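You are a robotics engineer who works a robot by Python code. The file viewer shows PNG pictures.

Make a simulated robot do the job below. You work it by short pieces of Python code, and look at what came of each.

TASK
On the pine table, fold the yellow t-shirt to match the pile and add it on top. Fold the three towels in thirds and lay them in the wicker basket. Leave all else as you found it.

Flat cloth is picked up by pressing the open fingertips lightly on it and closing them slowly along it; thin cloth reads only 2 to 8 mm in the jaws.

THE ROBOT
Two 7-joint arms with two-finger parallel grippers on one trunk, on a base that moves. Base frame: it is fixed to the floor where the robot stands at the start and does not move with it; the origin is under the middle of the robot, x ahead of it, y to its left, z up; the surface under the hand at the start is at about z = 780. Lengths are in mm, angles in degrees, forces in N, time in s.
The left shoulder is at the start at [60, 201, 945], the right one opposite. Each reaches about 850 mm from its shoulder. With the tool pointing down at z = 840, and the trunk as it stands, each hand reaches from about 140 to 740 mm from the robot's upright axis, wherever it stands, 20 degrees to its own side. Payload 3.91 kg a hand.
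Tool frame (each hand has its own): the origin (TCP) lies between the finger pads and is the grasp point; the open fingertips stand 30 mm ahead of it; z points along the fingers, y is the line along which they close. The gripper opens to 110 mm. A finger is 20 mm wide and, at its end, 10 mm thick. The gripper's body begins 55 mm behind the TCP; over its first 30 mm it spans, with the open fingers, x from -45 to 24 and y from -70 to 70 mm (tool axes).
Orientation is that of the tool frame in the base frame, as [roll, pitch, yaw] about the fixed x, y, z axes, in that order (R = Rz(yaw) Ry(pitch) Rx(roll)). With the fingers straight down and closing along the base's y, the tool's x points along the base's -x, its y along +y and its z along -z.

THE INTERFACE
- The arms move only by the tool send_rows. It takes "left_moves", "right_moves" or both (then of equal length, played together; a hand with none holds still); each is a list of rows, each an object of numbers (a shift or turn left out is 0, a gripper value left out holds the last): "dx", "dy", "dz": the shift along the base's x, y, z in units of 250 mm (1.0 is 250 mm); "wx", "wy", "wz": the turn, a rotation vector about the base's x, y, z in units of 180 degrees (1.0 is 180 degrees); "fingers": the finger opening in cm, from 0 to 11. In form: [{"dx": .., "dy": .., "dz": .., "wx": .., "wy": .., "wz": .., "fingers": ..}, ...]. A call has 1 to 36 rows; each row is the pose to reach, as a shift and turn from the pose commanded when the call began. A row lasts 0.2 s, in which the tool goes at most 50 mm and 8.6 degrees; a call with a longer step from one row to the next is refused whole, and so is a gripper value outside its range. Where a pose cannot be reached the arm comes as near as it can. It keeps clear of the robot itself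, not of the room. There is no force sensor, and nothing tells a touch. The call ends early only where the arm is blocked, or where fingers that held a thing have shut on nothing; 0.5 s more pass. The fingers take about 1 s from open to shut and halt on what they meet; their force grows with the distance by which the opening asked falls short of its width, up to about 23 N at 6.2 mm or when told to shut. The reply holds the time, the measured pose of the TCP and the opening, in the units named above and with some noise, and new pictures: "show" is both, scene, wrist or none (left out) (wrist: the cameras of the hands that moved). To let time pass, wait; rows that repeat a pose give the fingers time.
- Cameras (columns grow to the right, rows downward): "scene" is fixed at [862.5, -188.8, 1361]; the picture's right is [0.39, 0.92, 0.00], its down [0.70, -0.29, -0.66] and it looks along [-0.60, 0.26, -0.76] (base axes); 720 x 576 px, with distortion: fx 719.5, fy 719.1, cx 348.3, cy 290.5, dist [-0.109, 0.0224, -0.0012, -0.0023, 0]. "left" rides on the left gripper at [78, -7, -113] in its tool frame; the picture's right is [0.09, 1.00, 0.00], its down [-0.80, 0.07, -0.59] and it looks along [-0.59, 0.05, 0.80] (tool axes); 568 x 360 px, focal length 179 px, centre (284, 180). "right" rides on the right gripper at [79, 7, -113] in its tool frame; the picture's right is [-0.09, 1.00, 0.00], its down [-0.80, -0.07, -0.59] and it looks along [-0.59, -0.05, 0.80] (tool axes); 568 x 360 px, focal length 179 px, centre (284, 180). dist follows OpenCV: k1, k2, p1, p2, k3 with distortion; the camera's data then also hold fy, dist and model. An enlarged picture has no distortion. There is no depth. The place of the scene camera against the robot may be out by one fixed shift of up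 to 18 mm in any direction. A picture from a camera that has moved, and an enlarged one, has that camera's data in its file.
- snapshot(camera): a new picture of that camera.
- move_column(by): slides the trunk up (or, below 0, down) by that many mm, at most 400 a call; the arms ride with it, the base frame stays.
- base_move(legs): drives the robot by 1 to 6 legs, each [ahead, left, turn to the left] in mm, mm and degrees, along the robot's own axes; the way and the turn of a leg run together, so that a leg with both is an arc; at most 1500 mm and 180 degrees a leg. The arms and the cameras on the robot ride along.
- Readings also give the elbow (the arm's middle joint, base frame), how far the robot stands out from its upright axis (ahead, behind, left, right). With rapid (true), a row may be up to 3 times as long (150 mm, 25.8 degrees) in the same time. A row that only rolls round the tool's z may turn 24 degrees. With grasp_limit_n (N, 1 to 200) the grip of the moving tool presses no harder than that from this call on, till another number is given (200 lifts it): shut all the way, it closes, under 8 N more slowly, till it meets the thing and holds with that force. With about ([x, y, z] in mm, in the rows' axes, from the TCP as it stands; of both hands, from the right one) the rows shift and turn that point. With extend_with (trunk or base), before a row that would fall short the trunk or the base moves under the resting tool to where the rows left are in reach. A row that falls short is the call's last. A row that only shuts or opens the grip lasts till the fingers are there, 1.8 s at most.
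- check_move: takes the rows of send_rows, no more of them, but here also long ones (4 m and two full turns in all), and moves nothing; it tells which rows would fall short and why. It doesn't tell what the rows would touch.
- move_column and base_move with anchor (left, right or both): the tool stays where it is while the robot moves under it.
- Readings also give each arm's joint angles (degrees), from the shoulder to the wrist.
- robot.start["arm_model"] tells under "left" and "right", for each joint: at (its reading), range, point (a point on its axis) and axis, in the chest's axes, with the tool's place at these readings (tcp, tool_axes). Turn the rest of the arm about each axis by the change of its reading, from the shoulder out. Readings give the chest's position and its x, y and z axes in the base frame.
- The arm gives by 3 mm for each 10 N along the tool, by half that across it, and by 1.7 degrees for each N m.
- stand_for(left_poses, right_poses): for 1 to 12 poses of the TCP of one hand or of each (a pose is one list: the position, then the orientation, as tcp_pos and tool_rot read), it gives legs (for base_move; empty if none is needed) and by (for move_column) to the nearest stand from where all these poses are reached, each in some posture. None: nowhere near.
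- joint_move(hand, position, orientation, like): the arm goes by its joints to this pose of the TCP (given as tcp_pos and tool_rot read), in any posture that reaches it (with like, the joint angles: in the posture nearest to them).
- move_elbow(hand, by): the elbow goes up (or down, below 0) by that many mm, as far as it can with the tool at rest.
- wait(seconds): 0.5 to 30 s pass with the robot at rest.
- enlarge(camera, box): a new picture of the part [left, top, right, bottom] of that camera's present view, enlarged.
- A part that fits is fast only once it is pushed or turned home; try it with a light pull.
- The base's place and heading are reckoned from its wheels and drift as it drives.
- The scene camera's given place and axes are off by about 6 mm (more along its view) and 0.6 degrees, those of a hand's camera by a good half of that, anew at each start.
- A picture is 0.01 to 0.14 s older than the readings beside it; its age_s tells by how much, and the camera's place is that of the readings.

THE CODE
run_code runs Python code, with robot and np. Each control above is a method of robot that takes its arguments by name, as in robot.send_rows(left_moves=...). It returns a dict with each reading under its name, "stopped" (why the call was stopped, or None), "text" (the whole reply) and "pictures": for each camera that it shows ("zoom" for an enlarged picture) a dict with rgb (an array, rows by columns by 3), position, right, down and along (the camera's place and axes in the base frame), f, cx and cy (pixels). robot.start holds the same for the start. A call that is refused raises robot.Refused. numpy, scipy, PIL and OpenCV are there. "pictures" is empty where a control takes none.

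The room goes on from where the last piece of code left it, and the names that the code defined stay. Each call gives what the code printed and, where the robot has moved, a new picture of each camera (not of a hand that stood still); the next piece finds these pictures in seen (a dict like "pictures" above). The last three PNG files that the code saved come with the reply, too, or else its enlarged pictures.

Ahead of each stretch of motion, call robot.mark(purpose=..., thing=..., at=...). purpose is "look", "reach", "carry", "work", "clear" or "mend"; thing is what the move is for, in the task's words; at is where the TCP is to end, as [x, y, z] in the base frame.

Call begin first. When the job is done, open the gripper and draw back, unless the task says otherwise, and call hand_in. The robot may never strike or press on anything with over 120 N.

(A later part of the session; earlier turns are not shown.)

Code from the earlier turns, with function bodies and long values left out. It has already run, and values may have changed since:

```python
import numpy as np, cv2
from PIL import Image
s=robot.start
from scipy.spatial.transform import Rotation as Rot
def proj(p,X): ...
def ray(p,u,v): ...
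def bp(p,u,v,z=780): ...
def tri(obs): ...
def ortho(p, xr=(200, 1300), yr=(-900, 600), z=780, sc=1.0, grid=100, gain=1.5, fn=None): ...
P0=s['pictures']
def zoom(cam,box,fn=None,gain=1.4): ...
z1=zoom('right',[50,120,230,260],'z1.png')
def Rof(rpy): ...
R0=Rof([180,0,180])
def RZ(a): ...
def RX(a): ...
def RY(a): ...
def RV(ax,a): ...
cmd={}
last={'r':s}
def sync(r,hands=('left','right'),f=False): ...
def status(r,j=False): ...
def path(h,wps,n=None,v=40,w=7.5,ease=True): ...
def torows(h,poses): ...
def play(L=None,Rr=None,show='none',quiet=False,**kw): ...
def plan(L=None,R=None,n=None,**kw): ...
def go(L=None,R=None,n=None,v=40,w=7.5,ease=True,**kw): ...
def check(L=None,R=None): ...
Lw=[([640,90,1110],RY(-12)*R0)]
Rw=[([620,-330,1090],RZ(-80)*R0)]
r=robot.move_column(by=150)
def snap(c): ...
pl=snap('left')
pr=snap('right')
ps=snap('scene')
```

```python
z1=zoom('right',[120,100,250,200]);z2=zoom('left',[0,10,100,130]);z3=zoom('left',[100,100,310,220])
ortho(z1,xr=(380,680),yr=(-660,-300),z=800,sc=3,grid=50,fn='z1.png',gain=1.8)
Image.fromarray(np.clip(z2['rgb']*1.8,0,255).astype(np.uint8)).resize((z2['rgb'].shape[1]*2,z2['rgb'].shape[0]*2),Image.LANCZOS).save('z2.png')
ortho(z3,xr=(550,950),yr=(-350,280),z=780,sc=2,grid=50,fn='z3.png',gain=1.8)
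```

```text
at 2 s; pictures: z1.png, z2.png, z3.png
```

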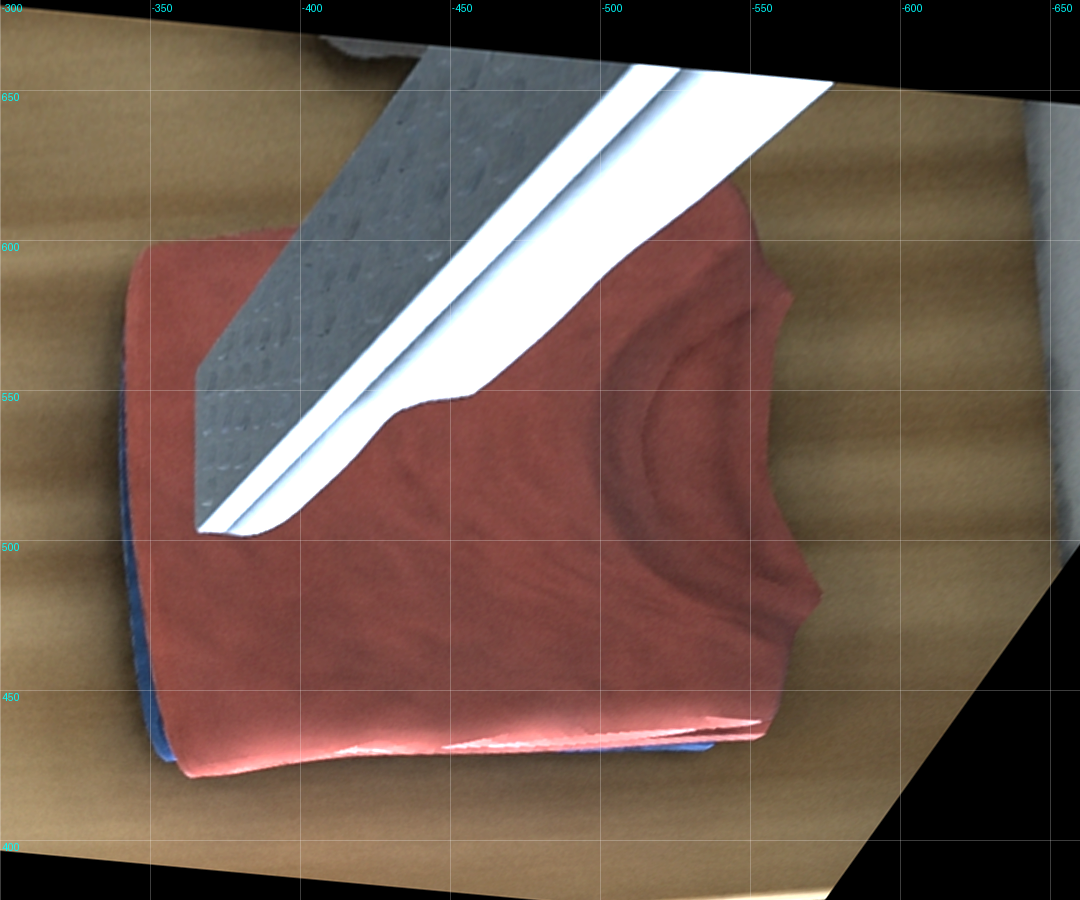

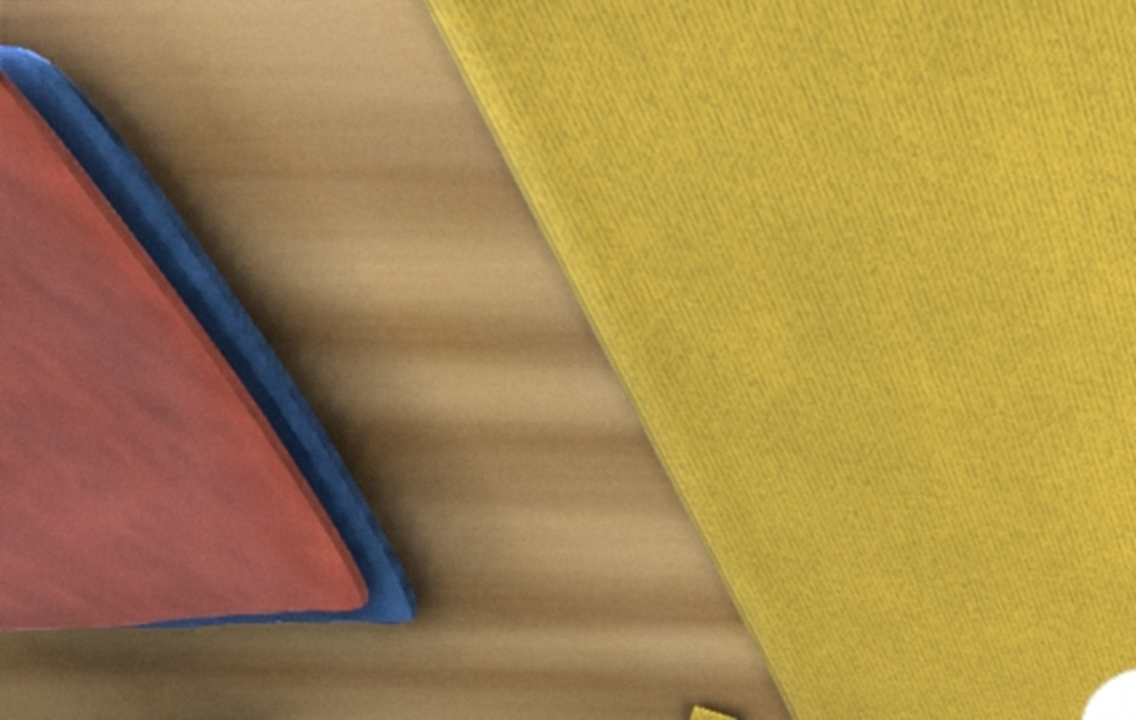

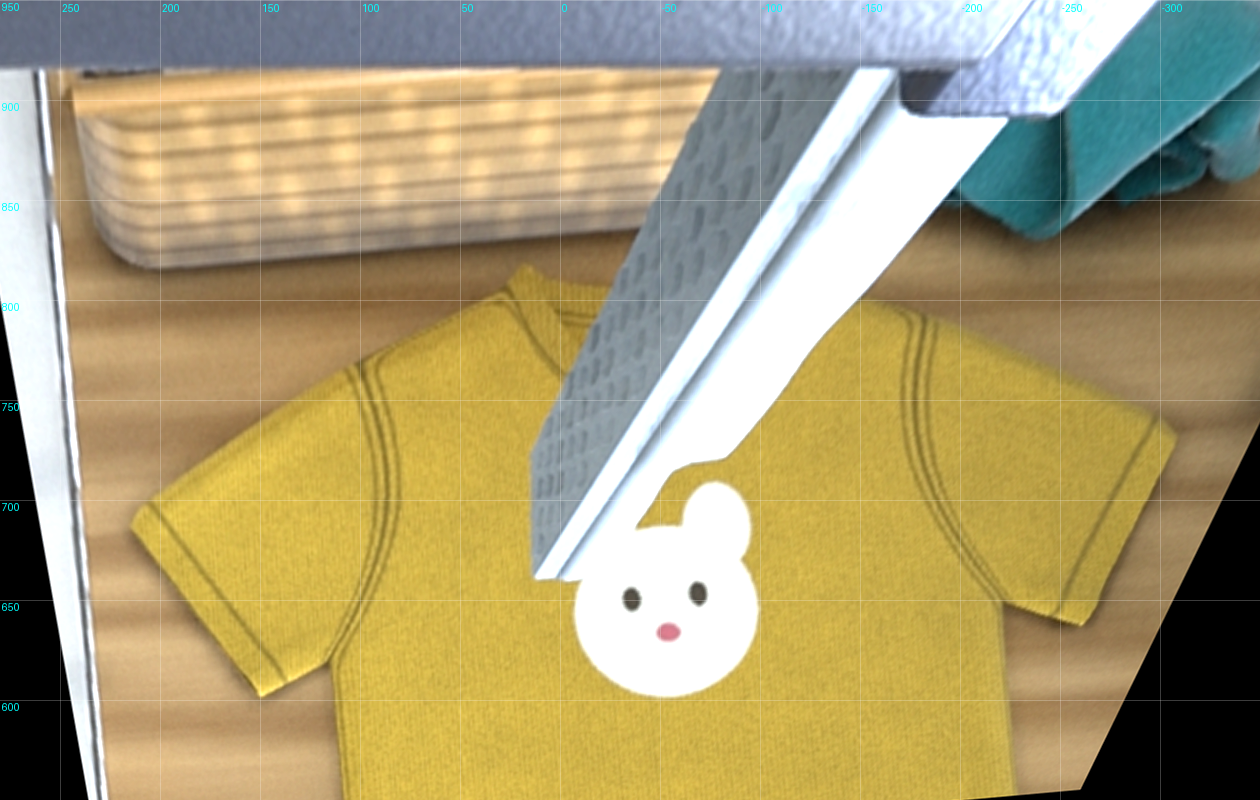

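```python
P1=dict(left=pl,right=pr,scene=ps)
ps2=dict(ps);ps2['position']=ps['position']-np.array([0,0,150.])
print('light',tri([(P0['scene'],324,190),(ps2,321,94)]))
print('432',tri([(P0['scene'],223,217),(ps2,206,120)]))
print('chest lower right corner',tri([(P0['scene'],106,245),(ps2,74,155)]))
print('chest lower left corner',tri([(P0['scene'],419,160),(ps2,427,57)]))
for z in (0,100,200,300): print(z,'col base',bp(ps,212,303,z).round(),bp(ps,287,277,z).round(),'base front',bp(pr,325,23,z).round())
print('legs',bp(pr,355,50,0).round(),bp(pr,208,80,0).round(),'rear things',bp(ps,92,210,0).round(),bp(ps,340,130,0).round(),bp(ps,438,72,0).round())
# table height from the two left and two right pictures and the scene picture
def dark_pts(p,X,rad=3):
    uv,_=proj(p,X);return uv
def ncc(pa,pb,z,xr,yr):
    a=np.array(ortho(pa,xr,yr,z,1.5,0,1)).astype(float).mean(2);b=np.array(ortho(pb,xr,yr,z,1.5,0,1)).astype(float).mean(2)
    a=cv2.GaussianBlur(a,(0,0),2);b=cv2.GaussianBlur(b,(0,0),2)
    (dx,dy),c=cv2.phaseCorrelate(a,b,cv2.createHanningWindow(a.shape[::-1],cv2.CV_64F));return round(-dy/1.5,1),round(-dx/1.5,1),round(c,2)
for z in (770,775,780,785,790):
    print(z,'L0-L1',ncc(P0['left'],pl,z,(570,680),(-110,-20)),'R1-L1',ncc(pr,pl,z,(580,690),(-110,-20)),'S-L1',ncc(ps,pl,z,(580,680),(-110,-20)),'R0-R1',ncc(P0['right'],pr,z,(340,430),(-290,-200)),ncc(P0['right'],pr,z,(335,420),(40,120)))
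```

```text
light (array([179.03772085,  66.18897537, 725.62955216]), [0.1, 0.1])
432 (array([180.66962906, -73.67074395, 729.36279715]), [0.0, 0.0])
chest lower right corner (array([ 129.77323733, -225.0814049 ,  691.26222584]), [0.2, 0.2])
chest lower left corner (array([221.72783686, 181.85652057, 772.03395336]), [0.6, 0.6])
0 col base [-318.  -54.    0.] [-327.  147.    0.] base front [235.  24.   0.]
100 col base [-232.  -64.  100.] [-240.  122.  100.] base front [242.   6. 100.]
200 col base [-145.  -74.  200.] [-153.   97.  200.] base front [249. -12. 200.]
300 col base [-58. -84. 300.] [-65.  73. 300.] base front [256. -30. 300.]
legs [361. 190.   0.] [ 428. -651.    0.] rear things [-782. -274.    0.] [-846.  508.    0.] [-1024.   949.     0.]
770 L0-L1 (0.3, -0.4, -0.13) R1-L1 (0.2, 0.8, -0.06) S-L1 (-1.9, -0.7, -0.03) R0-R1 (-3.6, 2.3, 0.04) (0.3, -0.2, 0.16)
775 L0-L1 (-23.4, 14.9, 0.01) R1-L1 (1.1, -0.5, 0.17) S-L1 (-0.7, 0.7, -0.08) R0-R1 (-1.6, 0.4, 0.12) (-0.2, 0.2, 0.14)
780 L0-L1 (-0.7, 0.1, 0.32) R1-L1 (-0.2, 0.3, -0.1) S-L1 (0.5, -0.5, -0.05) R0-R1 (-1.3, -0.0, 0.17) (0.5, -0.1, 0.16)
785 L0-L1 (-0.3, -0.4, 0.55) R1-L1 (0.4, -0.7, -0.09) S-L1 (0.1, 0.2, -0.12) R0-R1 (-1.1, -0.1, 0.24) (1.5, -1.3, 0.06)
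790 L0-L1 (-0.0, -0.9, 0.42) R1-L1 (-0.1, -0.4, -0.07) S-L1 (0.0, -0.0, -0.06) R0-R1 (-0.7, -0.1, 0.28) (307.7, -923.5, -0.0)
at 2 s; pictures: none, as the robot has not moved
```

```python
def zoom_at(cam,p,X,half,fn=None):
    uv,_=proj(p,X);H,W=p['rgb'].shape[:2];hw=half;hh=half*H/W
    u=np.clip(uv[0],hw,W-hw);v=np.clip(uv[1],hh,H-hh)
    return zoom(cam,[int(u-hw),int(v-hh),int(u+hw),int(v+hh)],fn)
def nose(p,X=(633,-54,780),rad=40):
    uv,_=proj(p,X);im=p['rgb'].astype(float);H,W=im.shape[:2]
    jj,ii=np.meshgrid(np.arange(W),np.arange(H))
    m=(im[...,0]>1.25*im[...,1])&(im[...,2]>0.9*im[...,1])&(np.hypot(jj-uv[0],ii-uv[1])<rad)
    return (p,jj[m].mean(),ii[m].mean())
zl=zoom_at('left',pl,[640,-54,780],48);zr=zoom_at('right',pr,[640,-54,780],48);zs=zoom_at('scene',ps,[640,-54,780],80)
o=[nose(zl),nose(zr),nose(zs,rad=80),nose(P0['left'],rad=8),nose(pl,rad=8)]
for q in o: print(np.round(q[1:],1),bp(*q).round(1))
print('LR',tri(o[:2]));print('LS',tri([o[0],o[2]]));print('RS',tri([o[1],o[2]]));print('all',tri(o[:3]));print('LL',tri([o[3],o[4]]))
```

```text
[288.  171.9] [634.3 -53.7 780. ]
[285.4 165.5] [630.7 -56.2 780. ]
[358.1 282.3] [639.1 -53.9 780. ]
[167. 162.] [635.2 -55.5 780. ]
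[196.  132.5] [632.7 -55.1 780. ]
LR (array([635.00349962, -55.01281717, 775.87551667]), [1.1, 1.1])
LS (array([636.77115858, -54.19364172, 776.37615919]), [1.5, 1.5])
RS (array([636.37584071, -52.95993859, 772.44428703]), [0.7, 0.7])
all (array([636.18520621, -54.24483449, 774.71399374]), [1.7, 1.3, 1.8])
LL (array([630.42491885, -51.48255659, 786.50864819]), [0.8, 0.8])
at 2 s; pictures: 015_zoom.png, 016_zoom.png, 017_zoom.png
```

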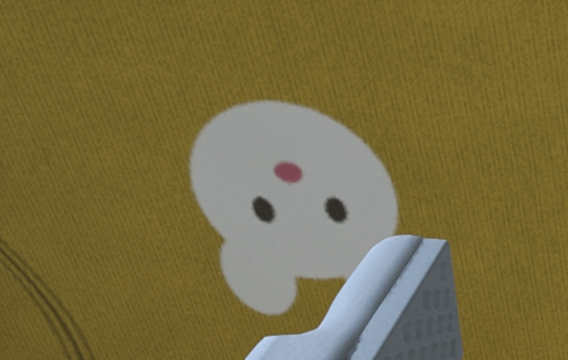

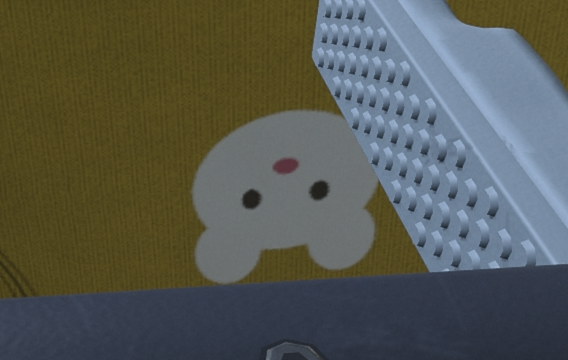

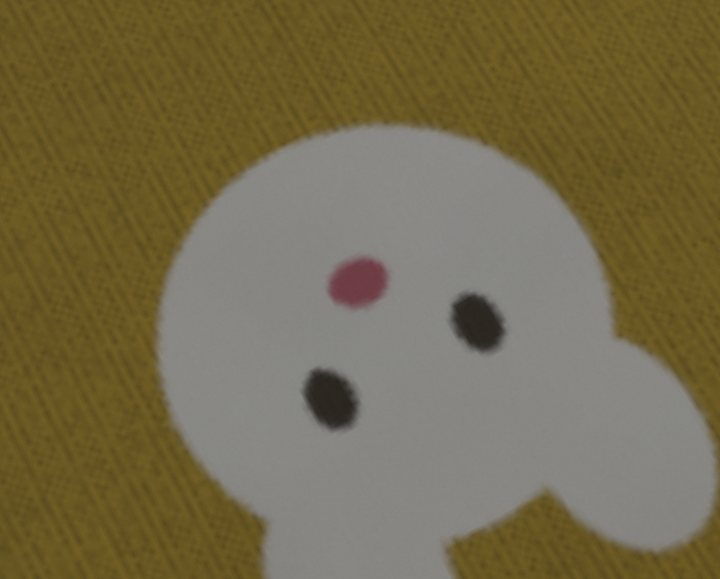

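```python
zb=zoom('right',[255,0,435,80],'z1.png',2.0)
zs2=zoom('scene',[120,200,380,380],'z2.png',2.0)
ortho(zs2,xr=(-450,300),yr=(-400,400),z=280,sc=1,fn='z3.png',gain=2)
```

```text
at 2 s; pictures: z1.png, z2.png, z3.png
```

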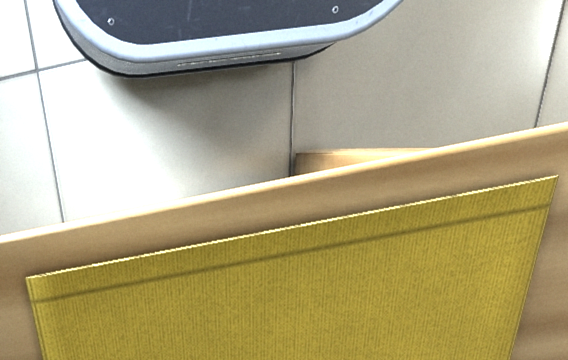

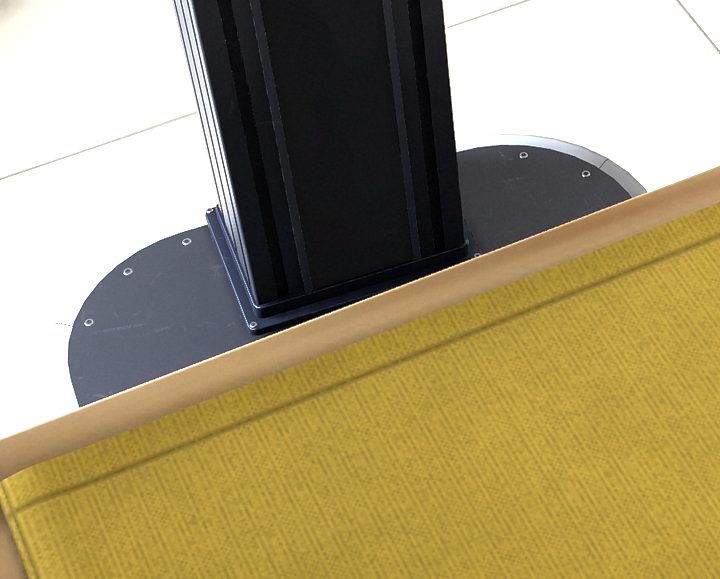

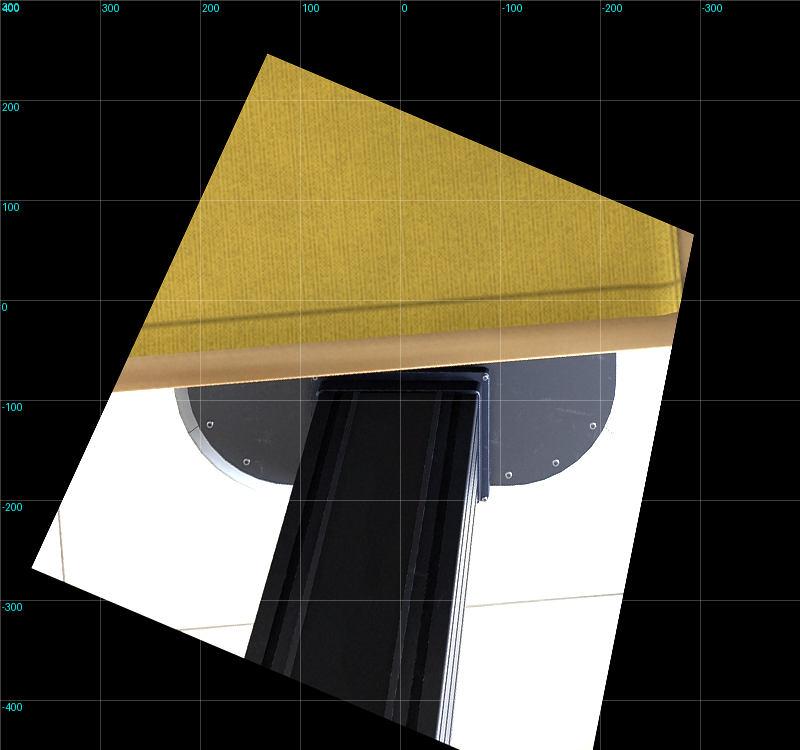

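```python
TH=4.4; TO=np.array([0,-102.,0]); ZT=780.
def T(u,v,z): return TO+RZ(TH).apply([u,v,z])
def Ti(X): return RZ(-TH).apply(np.array(X,float)-TO)
def tool(pitch=0,yaw=0,roll=0,spin=0):
    # spin: about own axis first; then pitch (fingers ahead), roll (fingers to the left), yaw
    return RZ(TH+yaw)*RX(roll)*RY(-pitch)*RZ(spin)*R0
def tip(u,v,h,R,g=None):
    # pose with the fingertips' lowest corner h above the table
    M=R.as_matrix(); c=T(u,v,ZT+h+8*abs(M[2,0]))
    return (c-30*M[:,2],R,g)
def tipc(u,v,h,R,g=None):
    return (T(u,v,ZT+h)-30*R.as_matrix()[:,2],R,g)
def inT(p):
    q=dict(p); q['position']=Ti(p['position'])
    for k in('right','down','along'): q[k]=RZ(-TH).apply(p[k])
    return q
def oT(p,ur=(300,1120),vr=(-620,340),h=0,sc=1.2,grid=50,gain=1.6,fn=None): return ortho(inT(p),ur,vr,ZT+h,sc,grid,gain,fn)
def bT(p,u,v,h=0): return Ti(bp(p,u,v,ZT+h)).round(1)
seq=lambda sg:[tip(768,sg*125,40,tool(30)),tip(768,sg*125,0,tool(30)),tipc(740,sg*125,200,tool(45)),tipc(800,sg*125,430,tool(70)),tipc(700,sg*125,300,tool(60)),tipc(550,sg*125,150,tool(55)),tipc(410,sg*125,15,tool(45))]
check(seq(1),seq(-1))
oT(pl,fn='z1.png');
```

```text
every row is in reach
at 2 s; pictures: scene, z1.png
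```

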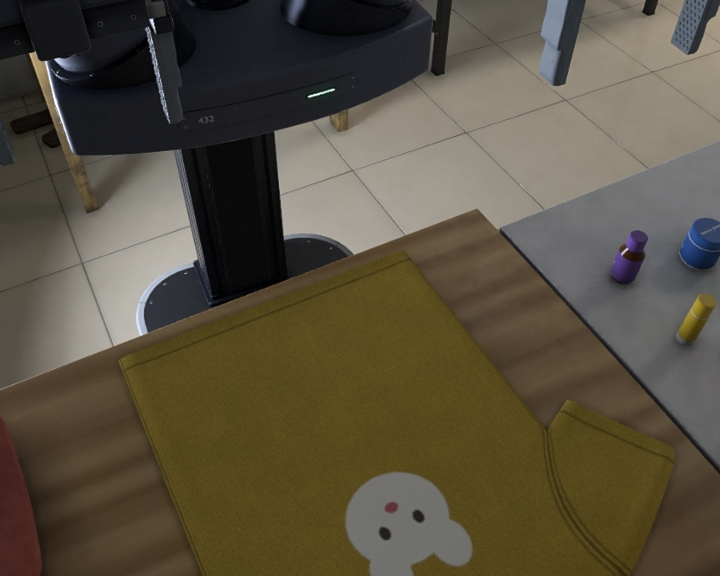

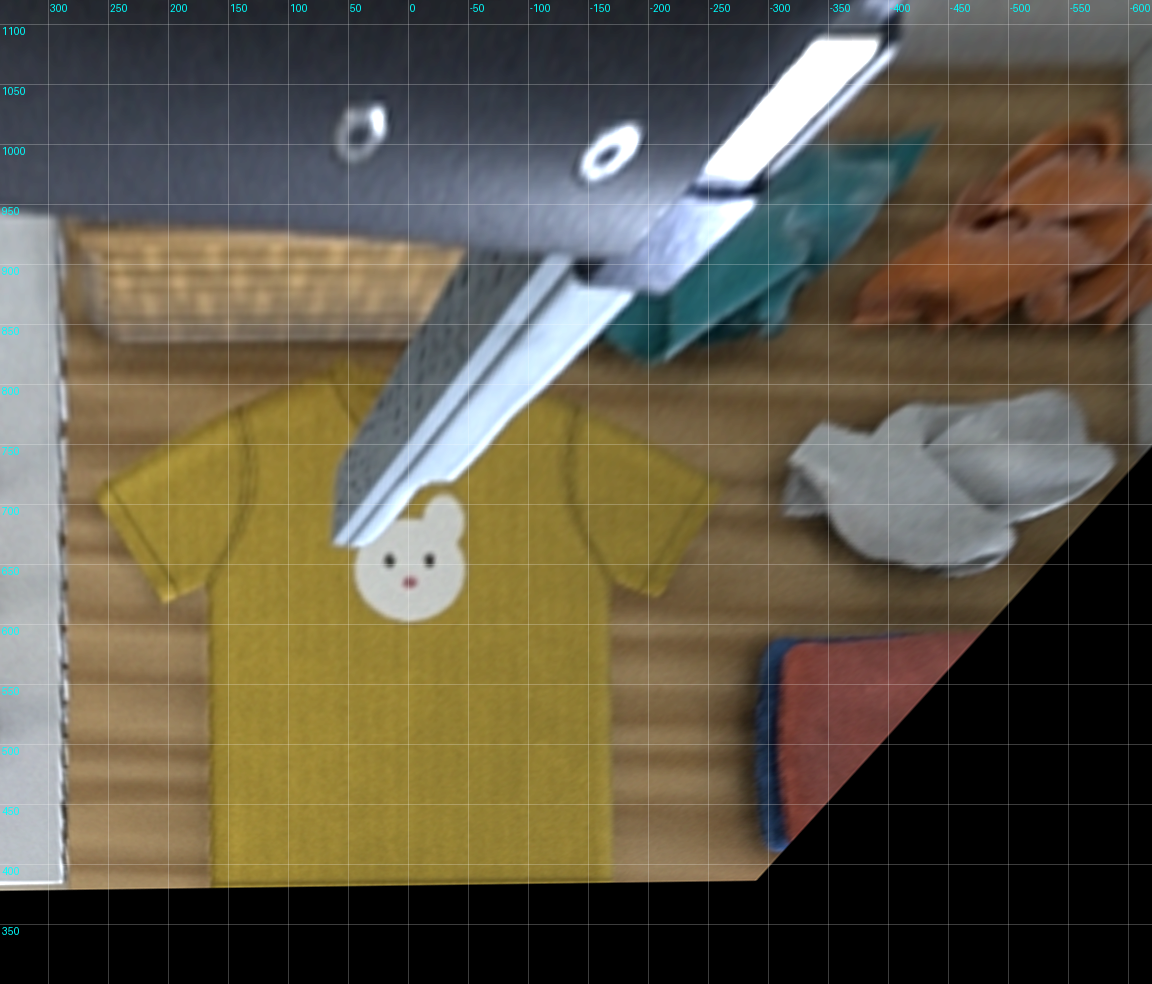

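```python
robot.mark(purpose='reach',thing='yellow t-shirt (shoulders)',at=list(tip(766,130,0,tool(28))[0]))
r=go([tip(680,130,230,tool(28),70)],[tip(680,-130,230,tool(28),70)],show='both')
P2=r['pictures']
oT(P2['left'],fn='z1.png');oT(P2['right'],fn='z2.png');
```

```text
t 5.4 stopped None
left [652.7, 78.6, 1042.0] [179.7, 28.0, -175.8] gap 69.2 | cmd [ 654.    78.7 1040.2] 70.0 
right [672.8, -180.2, 1041.7] [180.0, 28.0, -175.5] gap 69.8 | cmd [ 673.9 -180.5 1040.2] 70.0
at 5 s; pictures: scene, right, left, z1.png, z2.png
```

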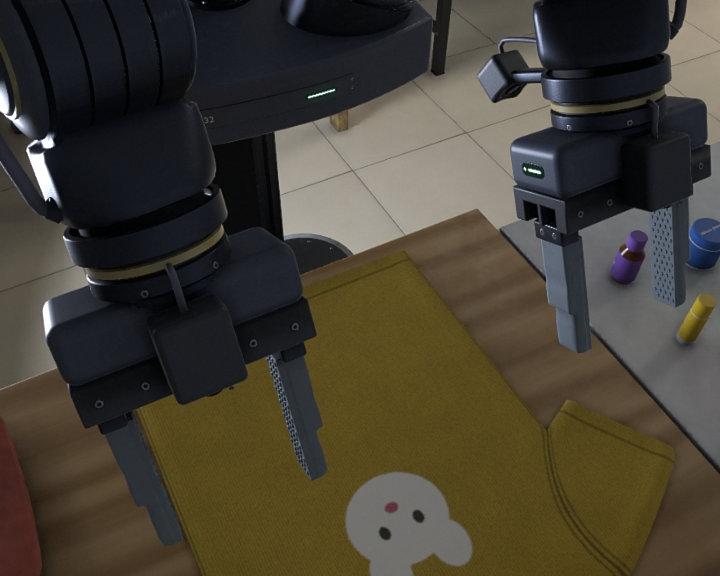

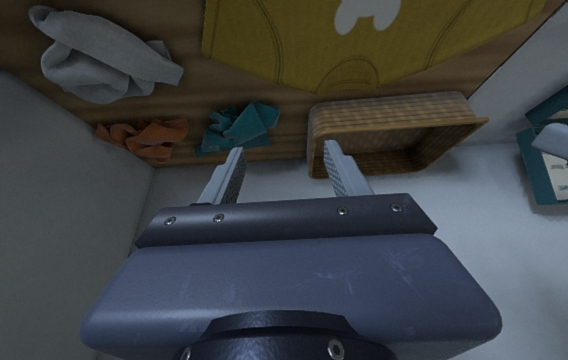

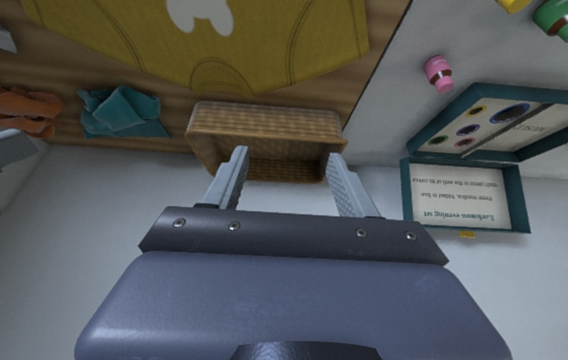

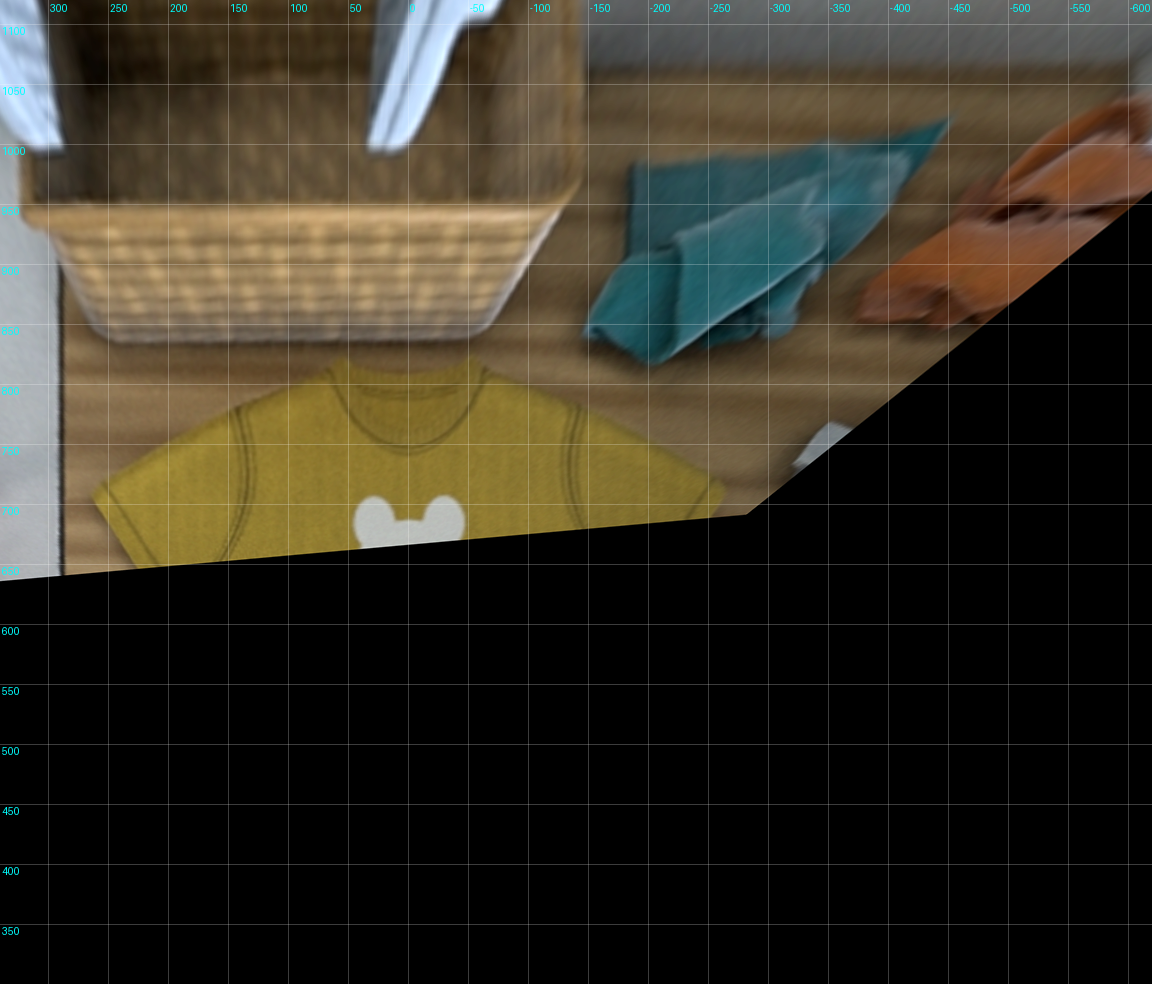

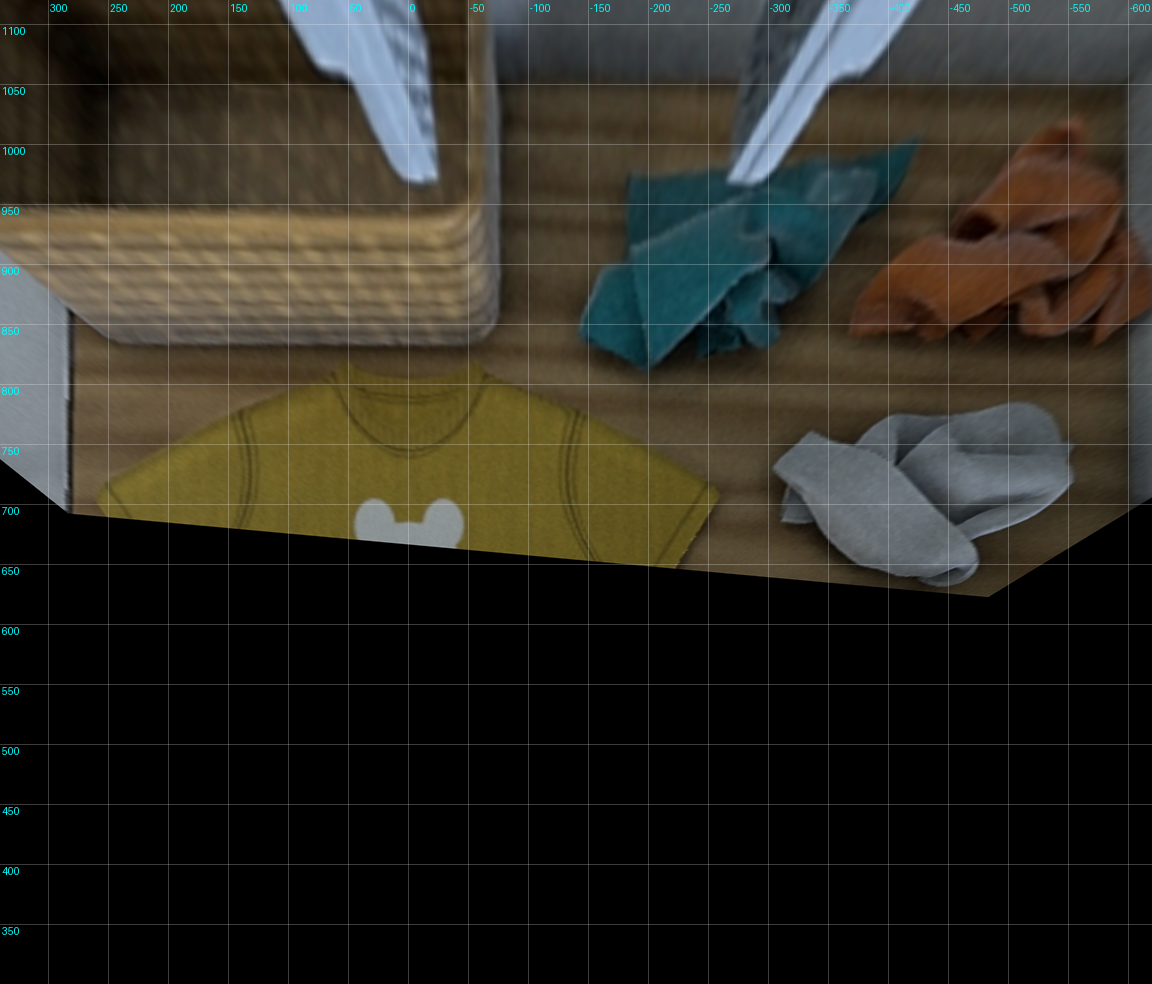

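```python
ZA=dict(white=zoom('right',[20,0,200,114]),orange=zoom('right',[80,100,200,176]),teal=zoom('right',[185,90,305,166]),tealL=zoom('left',[65,75,185,151]),orangeL=zoom('left',[0,70,120,146]))
print('basket rim corners',[ (Ti(tri(o)[0]).round(),tri(o)[1]) for o in ([(P2['left'],185,136),(P2['right'],308,142)],[(P2['left'],347,143),(P2['right'],488,119)])])
r=go([tip(750,130,80,tool(28),56),tip(764,130,25,tool(28),56)],[tip(750,-130,80,tool(28),56),tip(764,-130,25,tool(28),56)],show='both')
P3=r['pictures'];status(r,True)
oT(P3['left'],(700,900),(0,300),sc=4,fn='z1.png');oT(P3['right'],(700,900),(-300,0),sc=4,fn='z2.png');
```

```text
basket rim corners [(array([878., -83., 852.]), [0.2, 0.2]), (array([846., 274., 858.]), [2.3, 2.3])]
t 7.3 stopped None
left [735.7, 85.8, 836.3] [-180.0, 28.2, -175.7] gap 56.2 | cmd [737.7  85.1 835.2] 56 
right [757.1, -173.8, 836.8] [180.0, 27.9, -175.5] gap 55.8 | cmd [ 757.7 -174.1  835.2] 56.0 
t 7.3 stopped None
left [735.7, 85.8, 836.3] [-180.0, 28.2, -175.7] gap 56.2 | cmd [737.7  85.1 835.2] 56 ('J', [-12.4, 78.2, -9.1, 48.1, -31.8, 33.0, 35.5], 'E', [383.0, 158.0, 1184.0])
right [757.1, -173.8, 836.8] [180.0, 27.9, -175.5] gap 55.8 | cmd [ 757.7 -174.1  835.2] 56.0 ('J', [1.0, 76.3, 1.0, 43.8, -29.7, 34.1, 10.6], 'E', [388.0, -234.0, 1168.0])
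at 7 s; pictures: scene, right, left, z1.png, z2.png
```

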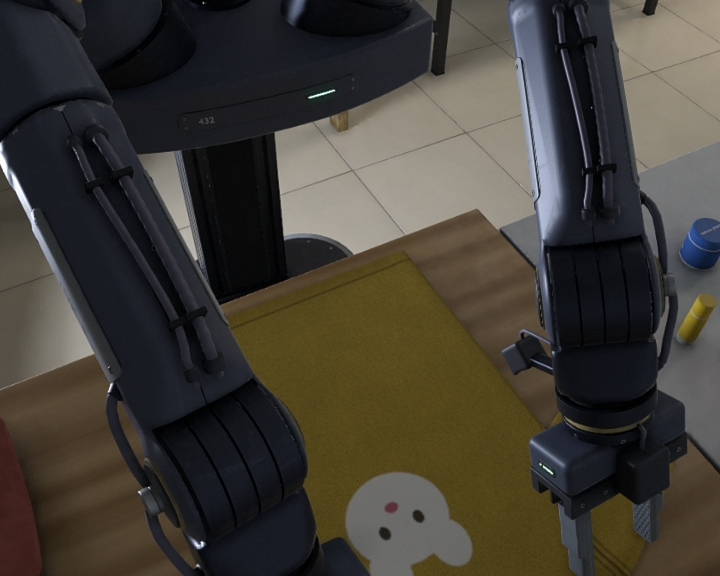

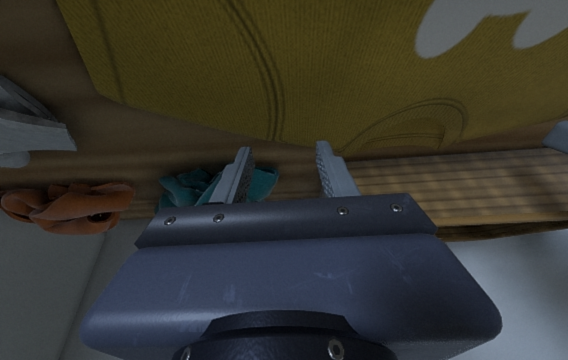

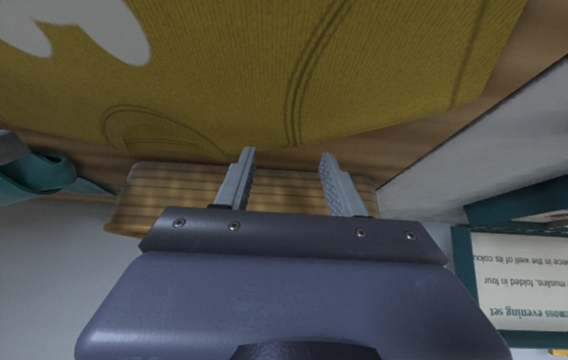

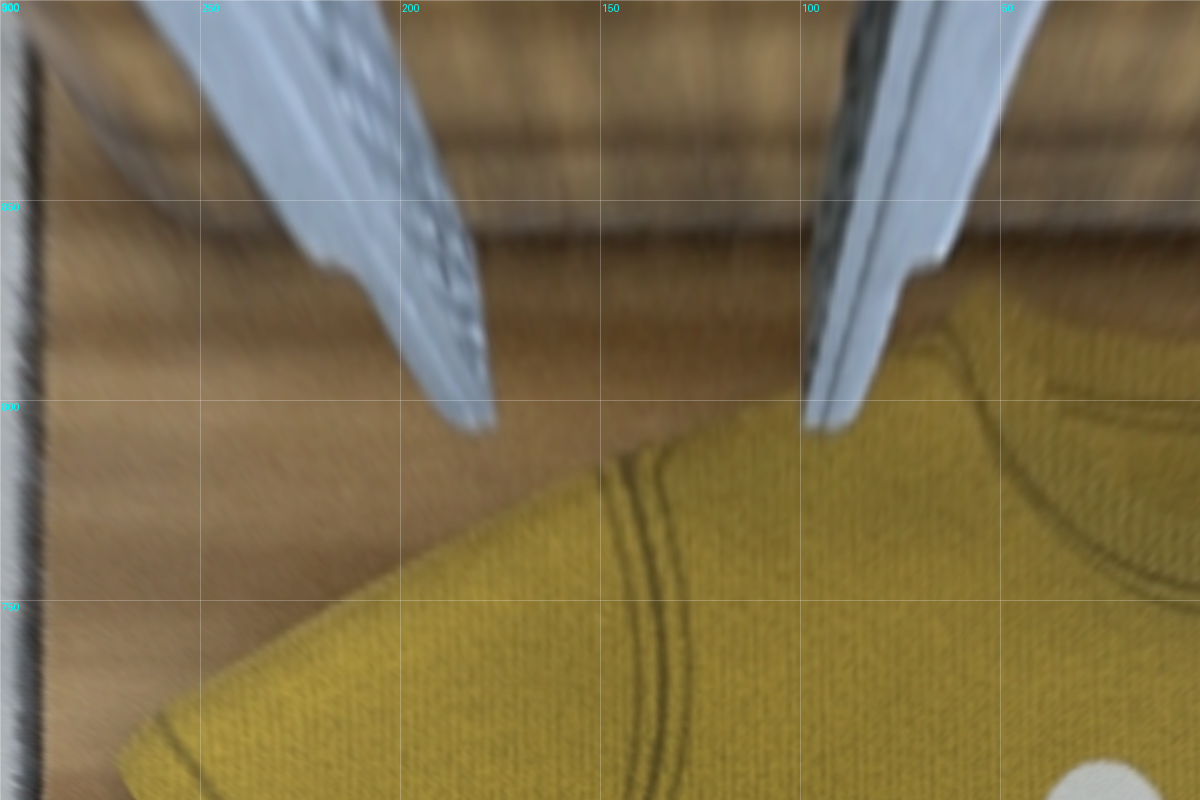

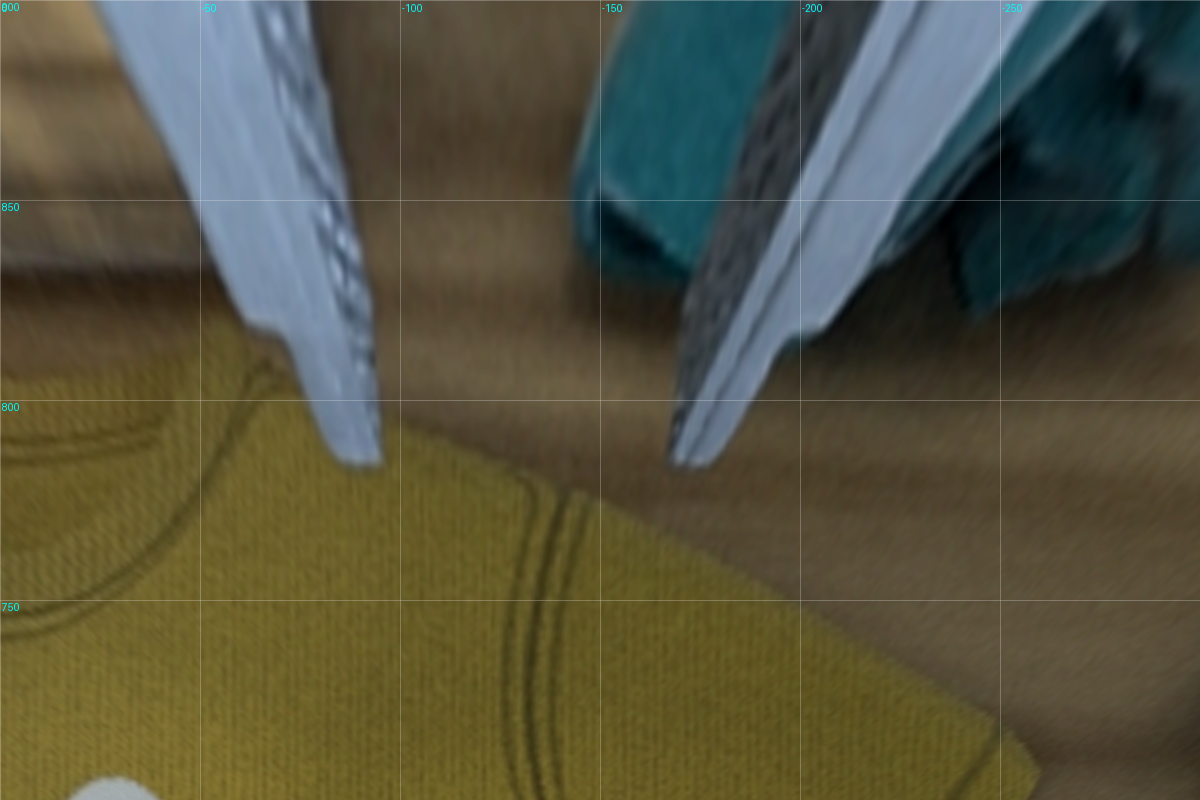

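```python
def dev(r,h): return np.round(np.array(r[h+'_tcp_pos'])-cmd[h][0],1)
for hh,n in ((5,3),(2,1),(-1,1)):
    r=go([tip(762,130,hh,tool(28))],[tip(762,-130,hh,tool(28))],n=n,quiet=True)
    print(hh,dev(r,'left'),dev(r,'right'),r['left_tool_rot'],r['right_tool_rot'],r['chest position'],r['time'])
```

```text
5 [-1.2  0.3  1. ] [-1.1  0.3  0.9] [179.9, 28.2, -175.7] [180.0, 27.8, -175.6] [3.7, -0.4, 1094.6] 8.4
2 [-1.   0.3  1.2] [-0.9  0.4  1.7] [-180.0, 28.2, -175.7] [180.0, 27.8, -175.5] [3.7, -0.3, 1094.6] 8.8
-1 [-1.   0.2  3.8] [-0.9  0.4  3.1] [-180.0, 28.3, -175.7] [180.0, 27.9, -175.5] [2.9, -0.3, 1094.8] 9.3
at 9 s; pictures: scene, right, left
```

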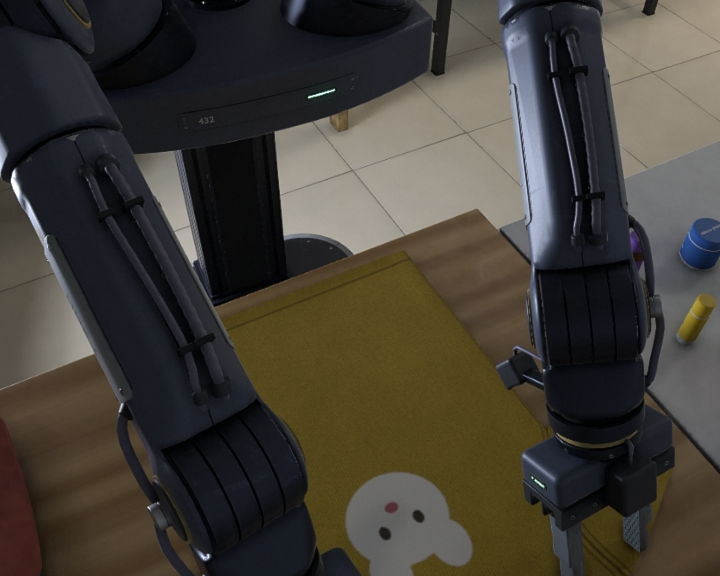

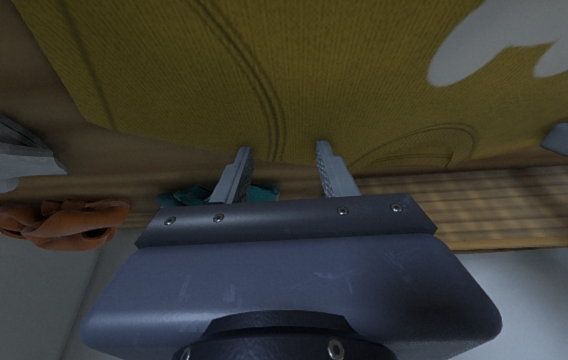

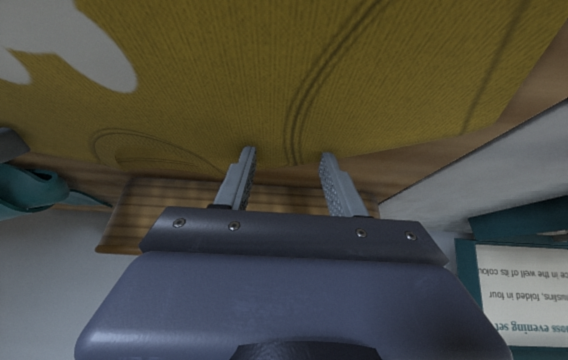

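```python
q=robot.snapshot(camera='left'); print(q['text'])
robot.mark(purpose='reach',thing='yellow t-shirt (shoulders)',at=list(cmd['left'][0]))
def closeposes(h,n=8,g=0):
    p,R,g0=cmd[h]; return [[p,R,g0+(g-g0)*(i+1)/n] for i in range(n)]
r=play(closeposes('left'),closeposes('right'),show='both')
def big(p,fn,k=2,gain=1.7,box=None):
    a=np.clip(p['rgb']*gain,0,255).astype(np.uint8)
    if box: a=a[box[1]:box[3],box[0]:box[2]]
    Image.fromarray(a).resize((int(a.shape[1]*k),int(a.shape[0]*k)),Image.LANCZOS).save(fn)
def fingers(fn='z1.png',hands=('left','right'),box=[194,90,374,204],gain=2.0):
    ims=[np.clip(zoom(h,box)['rgb']*gain,0,255).astype(np.uint8) for h in hands]
    Image.fromarray(np.hstack(ims)).save(fn)
fingers()
```

```text
taken
t 19.1 stopped None
left [734.5, 81.9, 813.1] [-179.5, 28.4, -175.9] gap 4.0 | cmd [735.7  85.  809.2] 0.0 
right [754.8, -171.3, 812.1] [179.5, 28.2, -175.7] gap 7.0 | cmd [ 755.7 -174.2  809.2] 0.0
at 19 s; pictures: scene, right, left, z1.png
```

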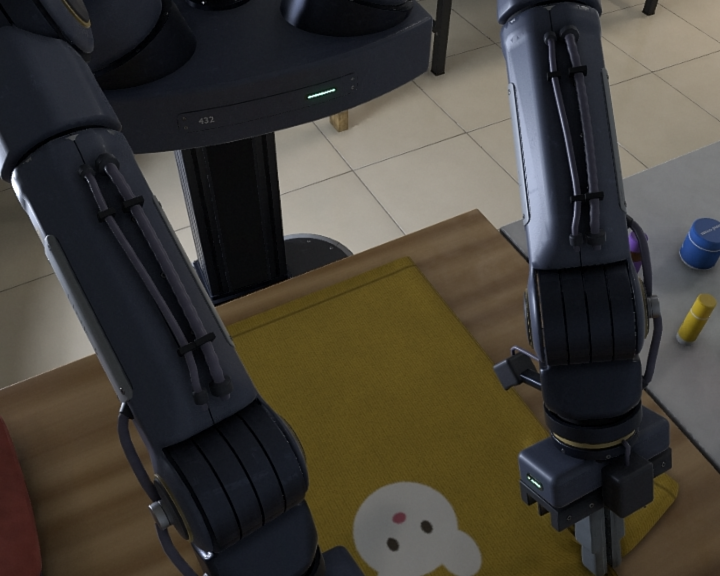

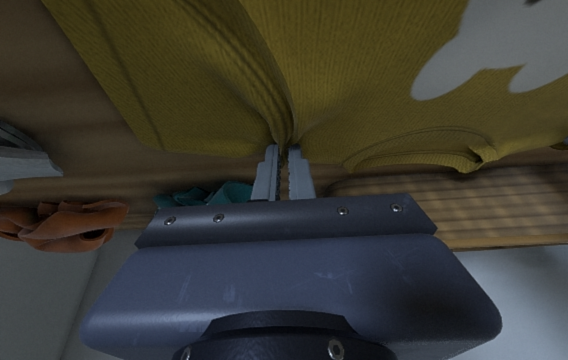

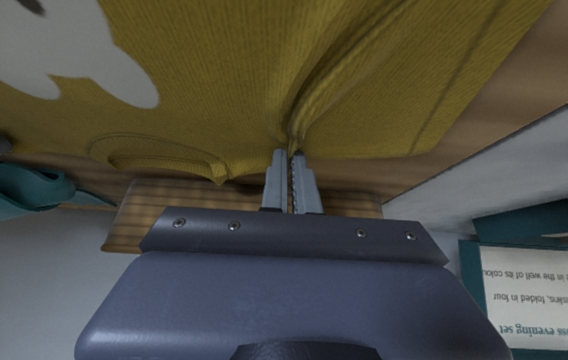

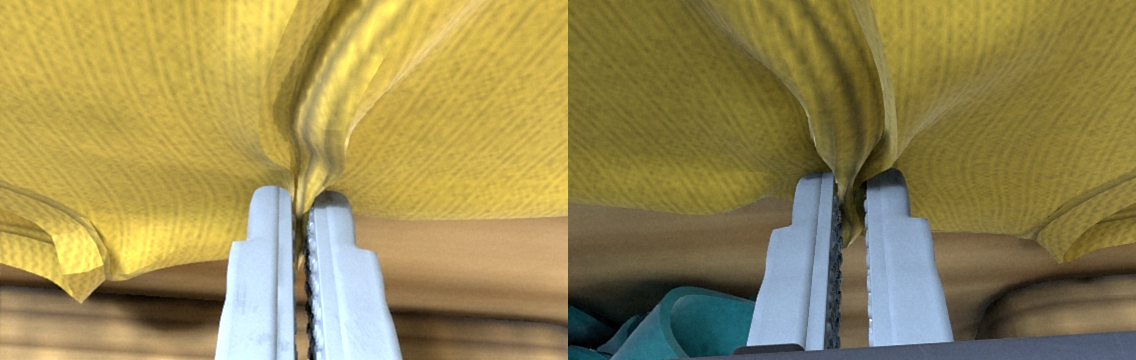

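```python
robot.mark(purpose='work',thing='yellow t-shirt (turn face down)',at=list(tipc(795,114,425,tool(68))[0]))
seq=lambda sg:[tipc(758,sg*118,30,tool(28)),tipc(745,sg*114,180,tool(42)),tipc(770,sg*114,340,tool(58)),tipc(795,sg*114,425,tool(68))]
r=go(seq(1),seq(-1),v=30,show='both');status(r,True)
```

```text
t 22.7 stopped None
left [754.7, 70.3, 1218.1] [179.7, 68.1, -176.1] gap 4.0 | cmd [ 756.2   70.5 1216.2] 0.0 
right [773.0, -156.8, 1217.9] [-179.9, 68.0, -175.4] gap 4.0 | cmd [ 773.7 -156.8 1216.2] 0.0 
t 22.7 stopped None
left [754.7, 70.3, 1218.1] [179.7, 68.1, -176.1] gap 4.0 | cmd [ 756.2   70.5 1216.2] 0.0 ('J', [-39.1, 50.2, -35.0, 61.3, -46.0, 19.2, 57.3], 'E', [262.0, 122.0, 1354.0])
right [773.0, -156.8, 1217.9] [-179.9, 68.0, -175.4] gap 4.0 | cmd [ 773.7 -156.8 1216.2] 0.0 ('J', [-16.8, 42.3, -11.8, 61.5, -36.6, 12.9, 26.0], 'E', [278.0, -226.0, 1352.0])
at 23 s; pictures: scene, right, left
```

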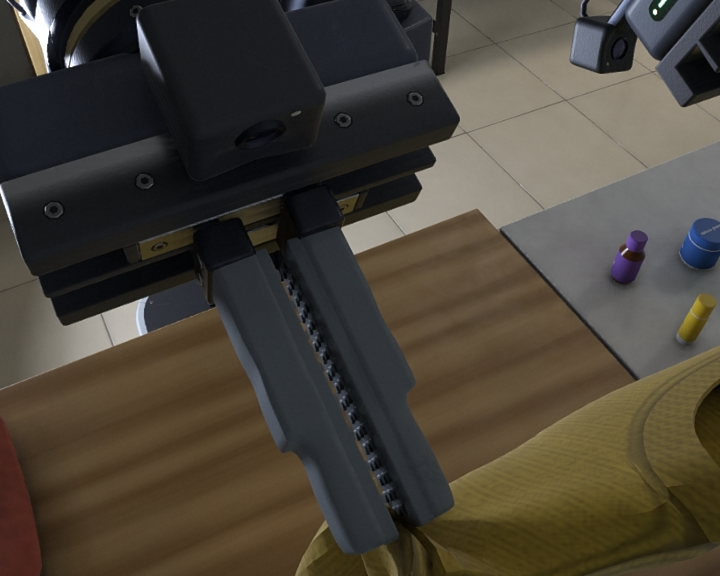

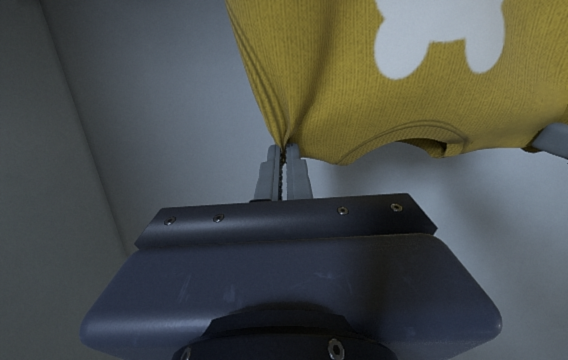

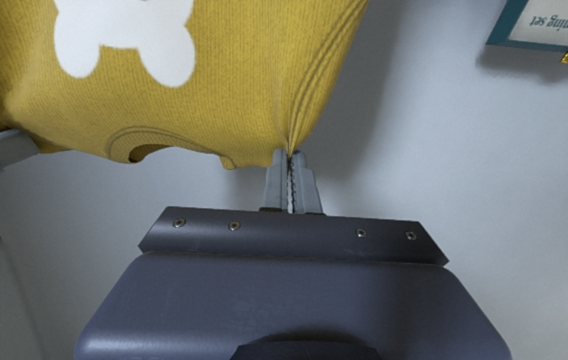

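```python
robot.mark(purpose='work',thing='yellow t-shirt (lay face down)',at=list(tipc(400,114,10,tool(45))[0]))
seq=lambda sg:[tipc(797,sg*114,400,tool(67)),tipc(772,sg*114,365,tool(65)),tipc(560,sg*114,160,tool(55))]
r=go(seq(1),seq(-1),v=24,show='both')
```

```text
t 28.4 stopped None
left [523.5, 52.6, 959.0] [-180.0, 55.3, -175.4] gap 4.0 | cmd [525.1  52.7 957.2] 0.0 
right [540.9, -174.8, 958.8] [-180.0, 55.1, -175.8] gap 4.0 | cmd [ 542.6 -174.6  957.2] 0.0
at 29 s; pictures: scene, right, left
```

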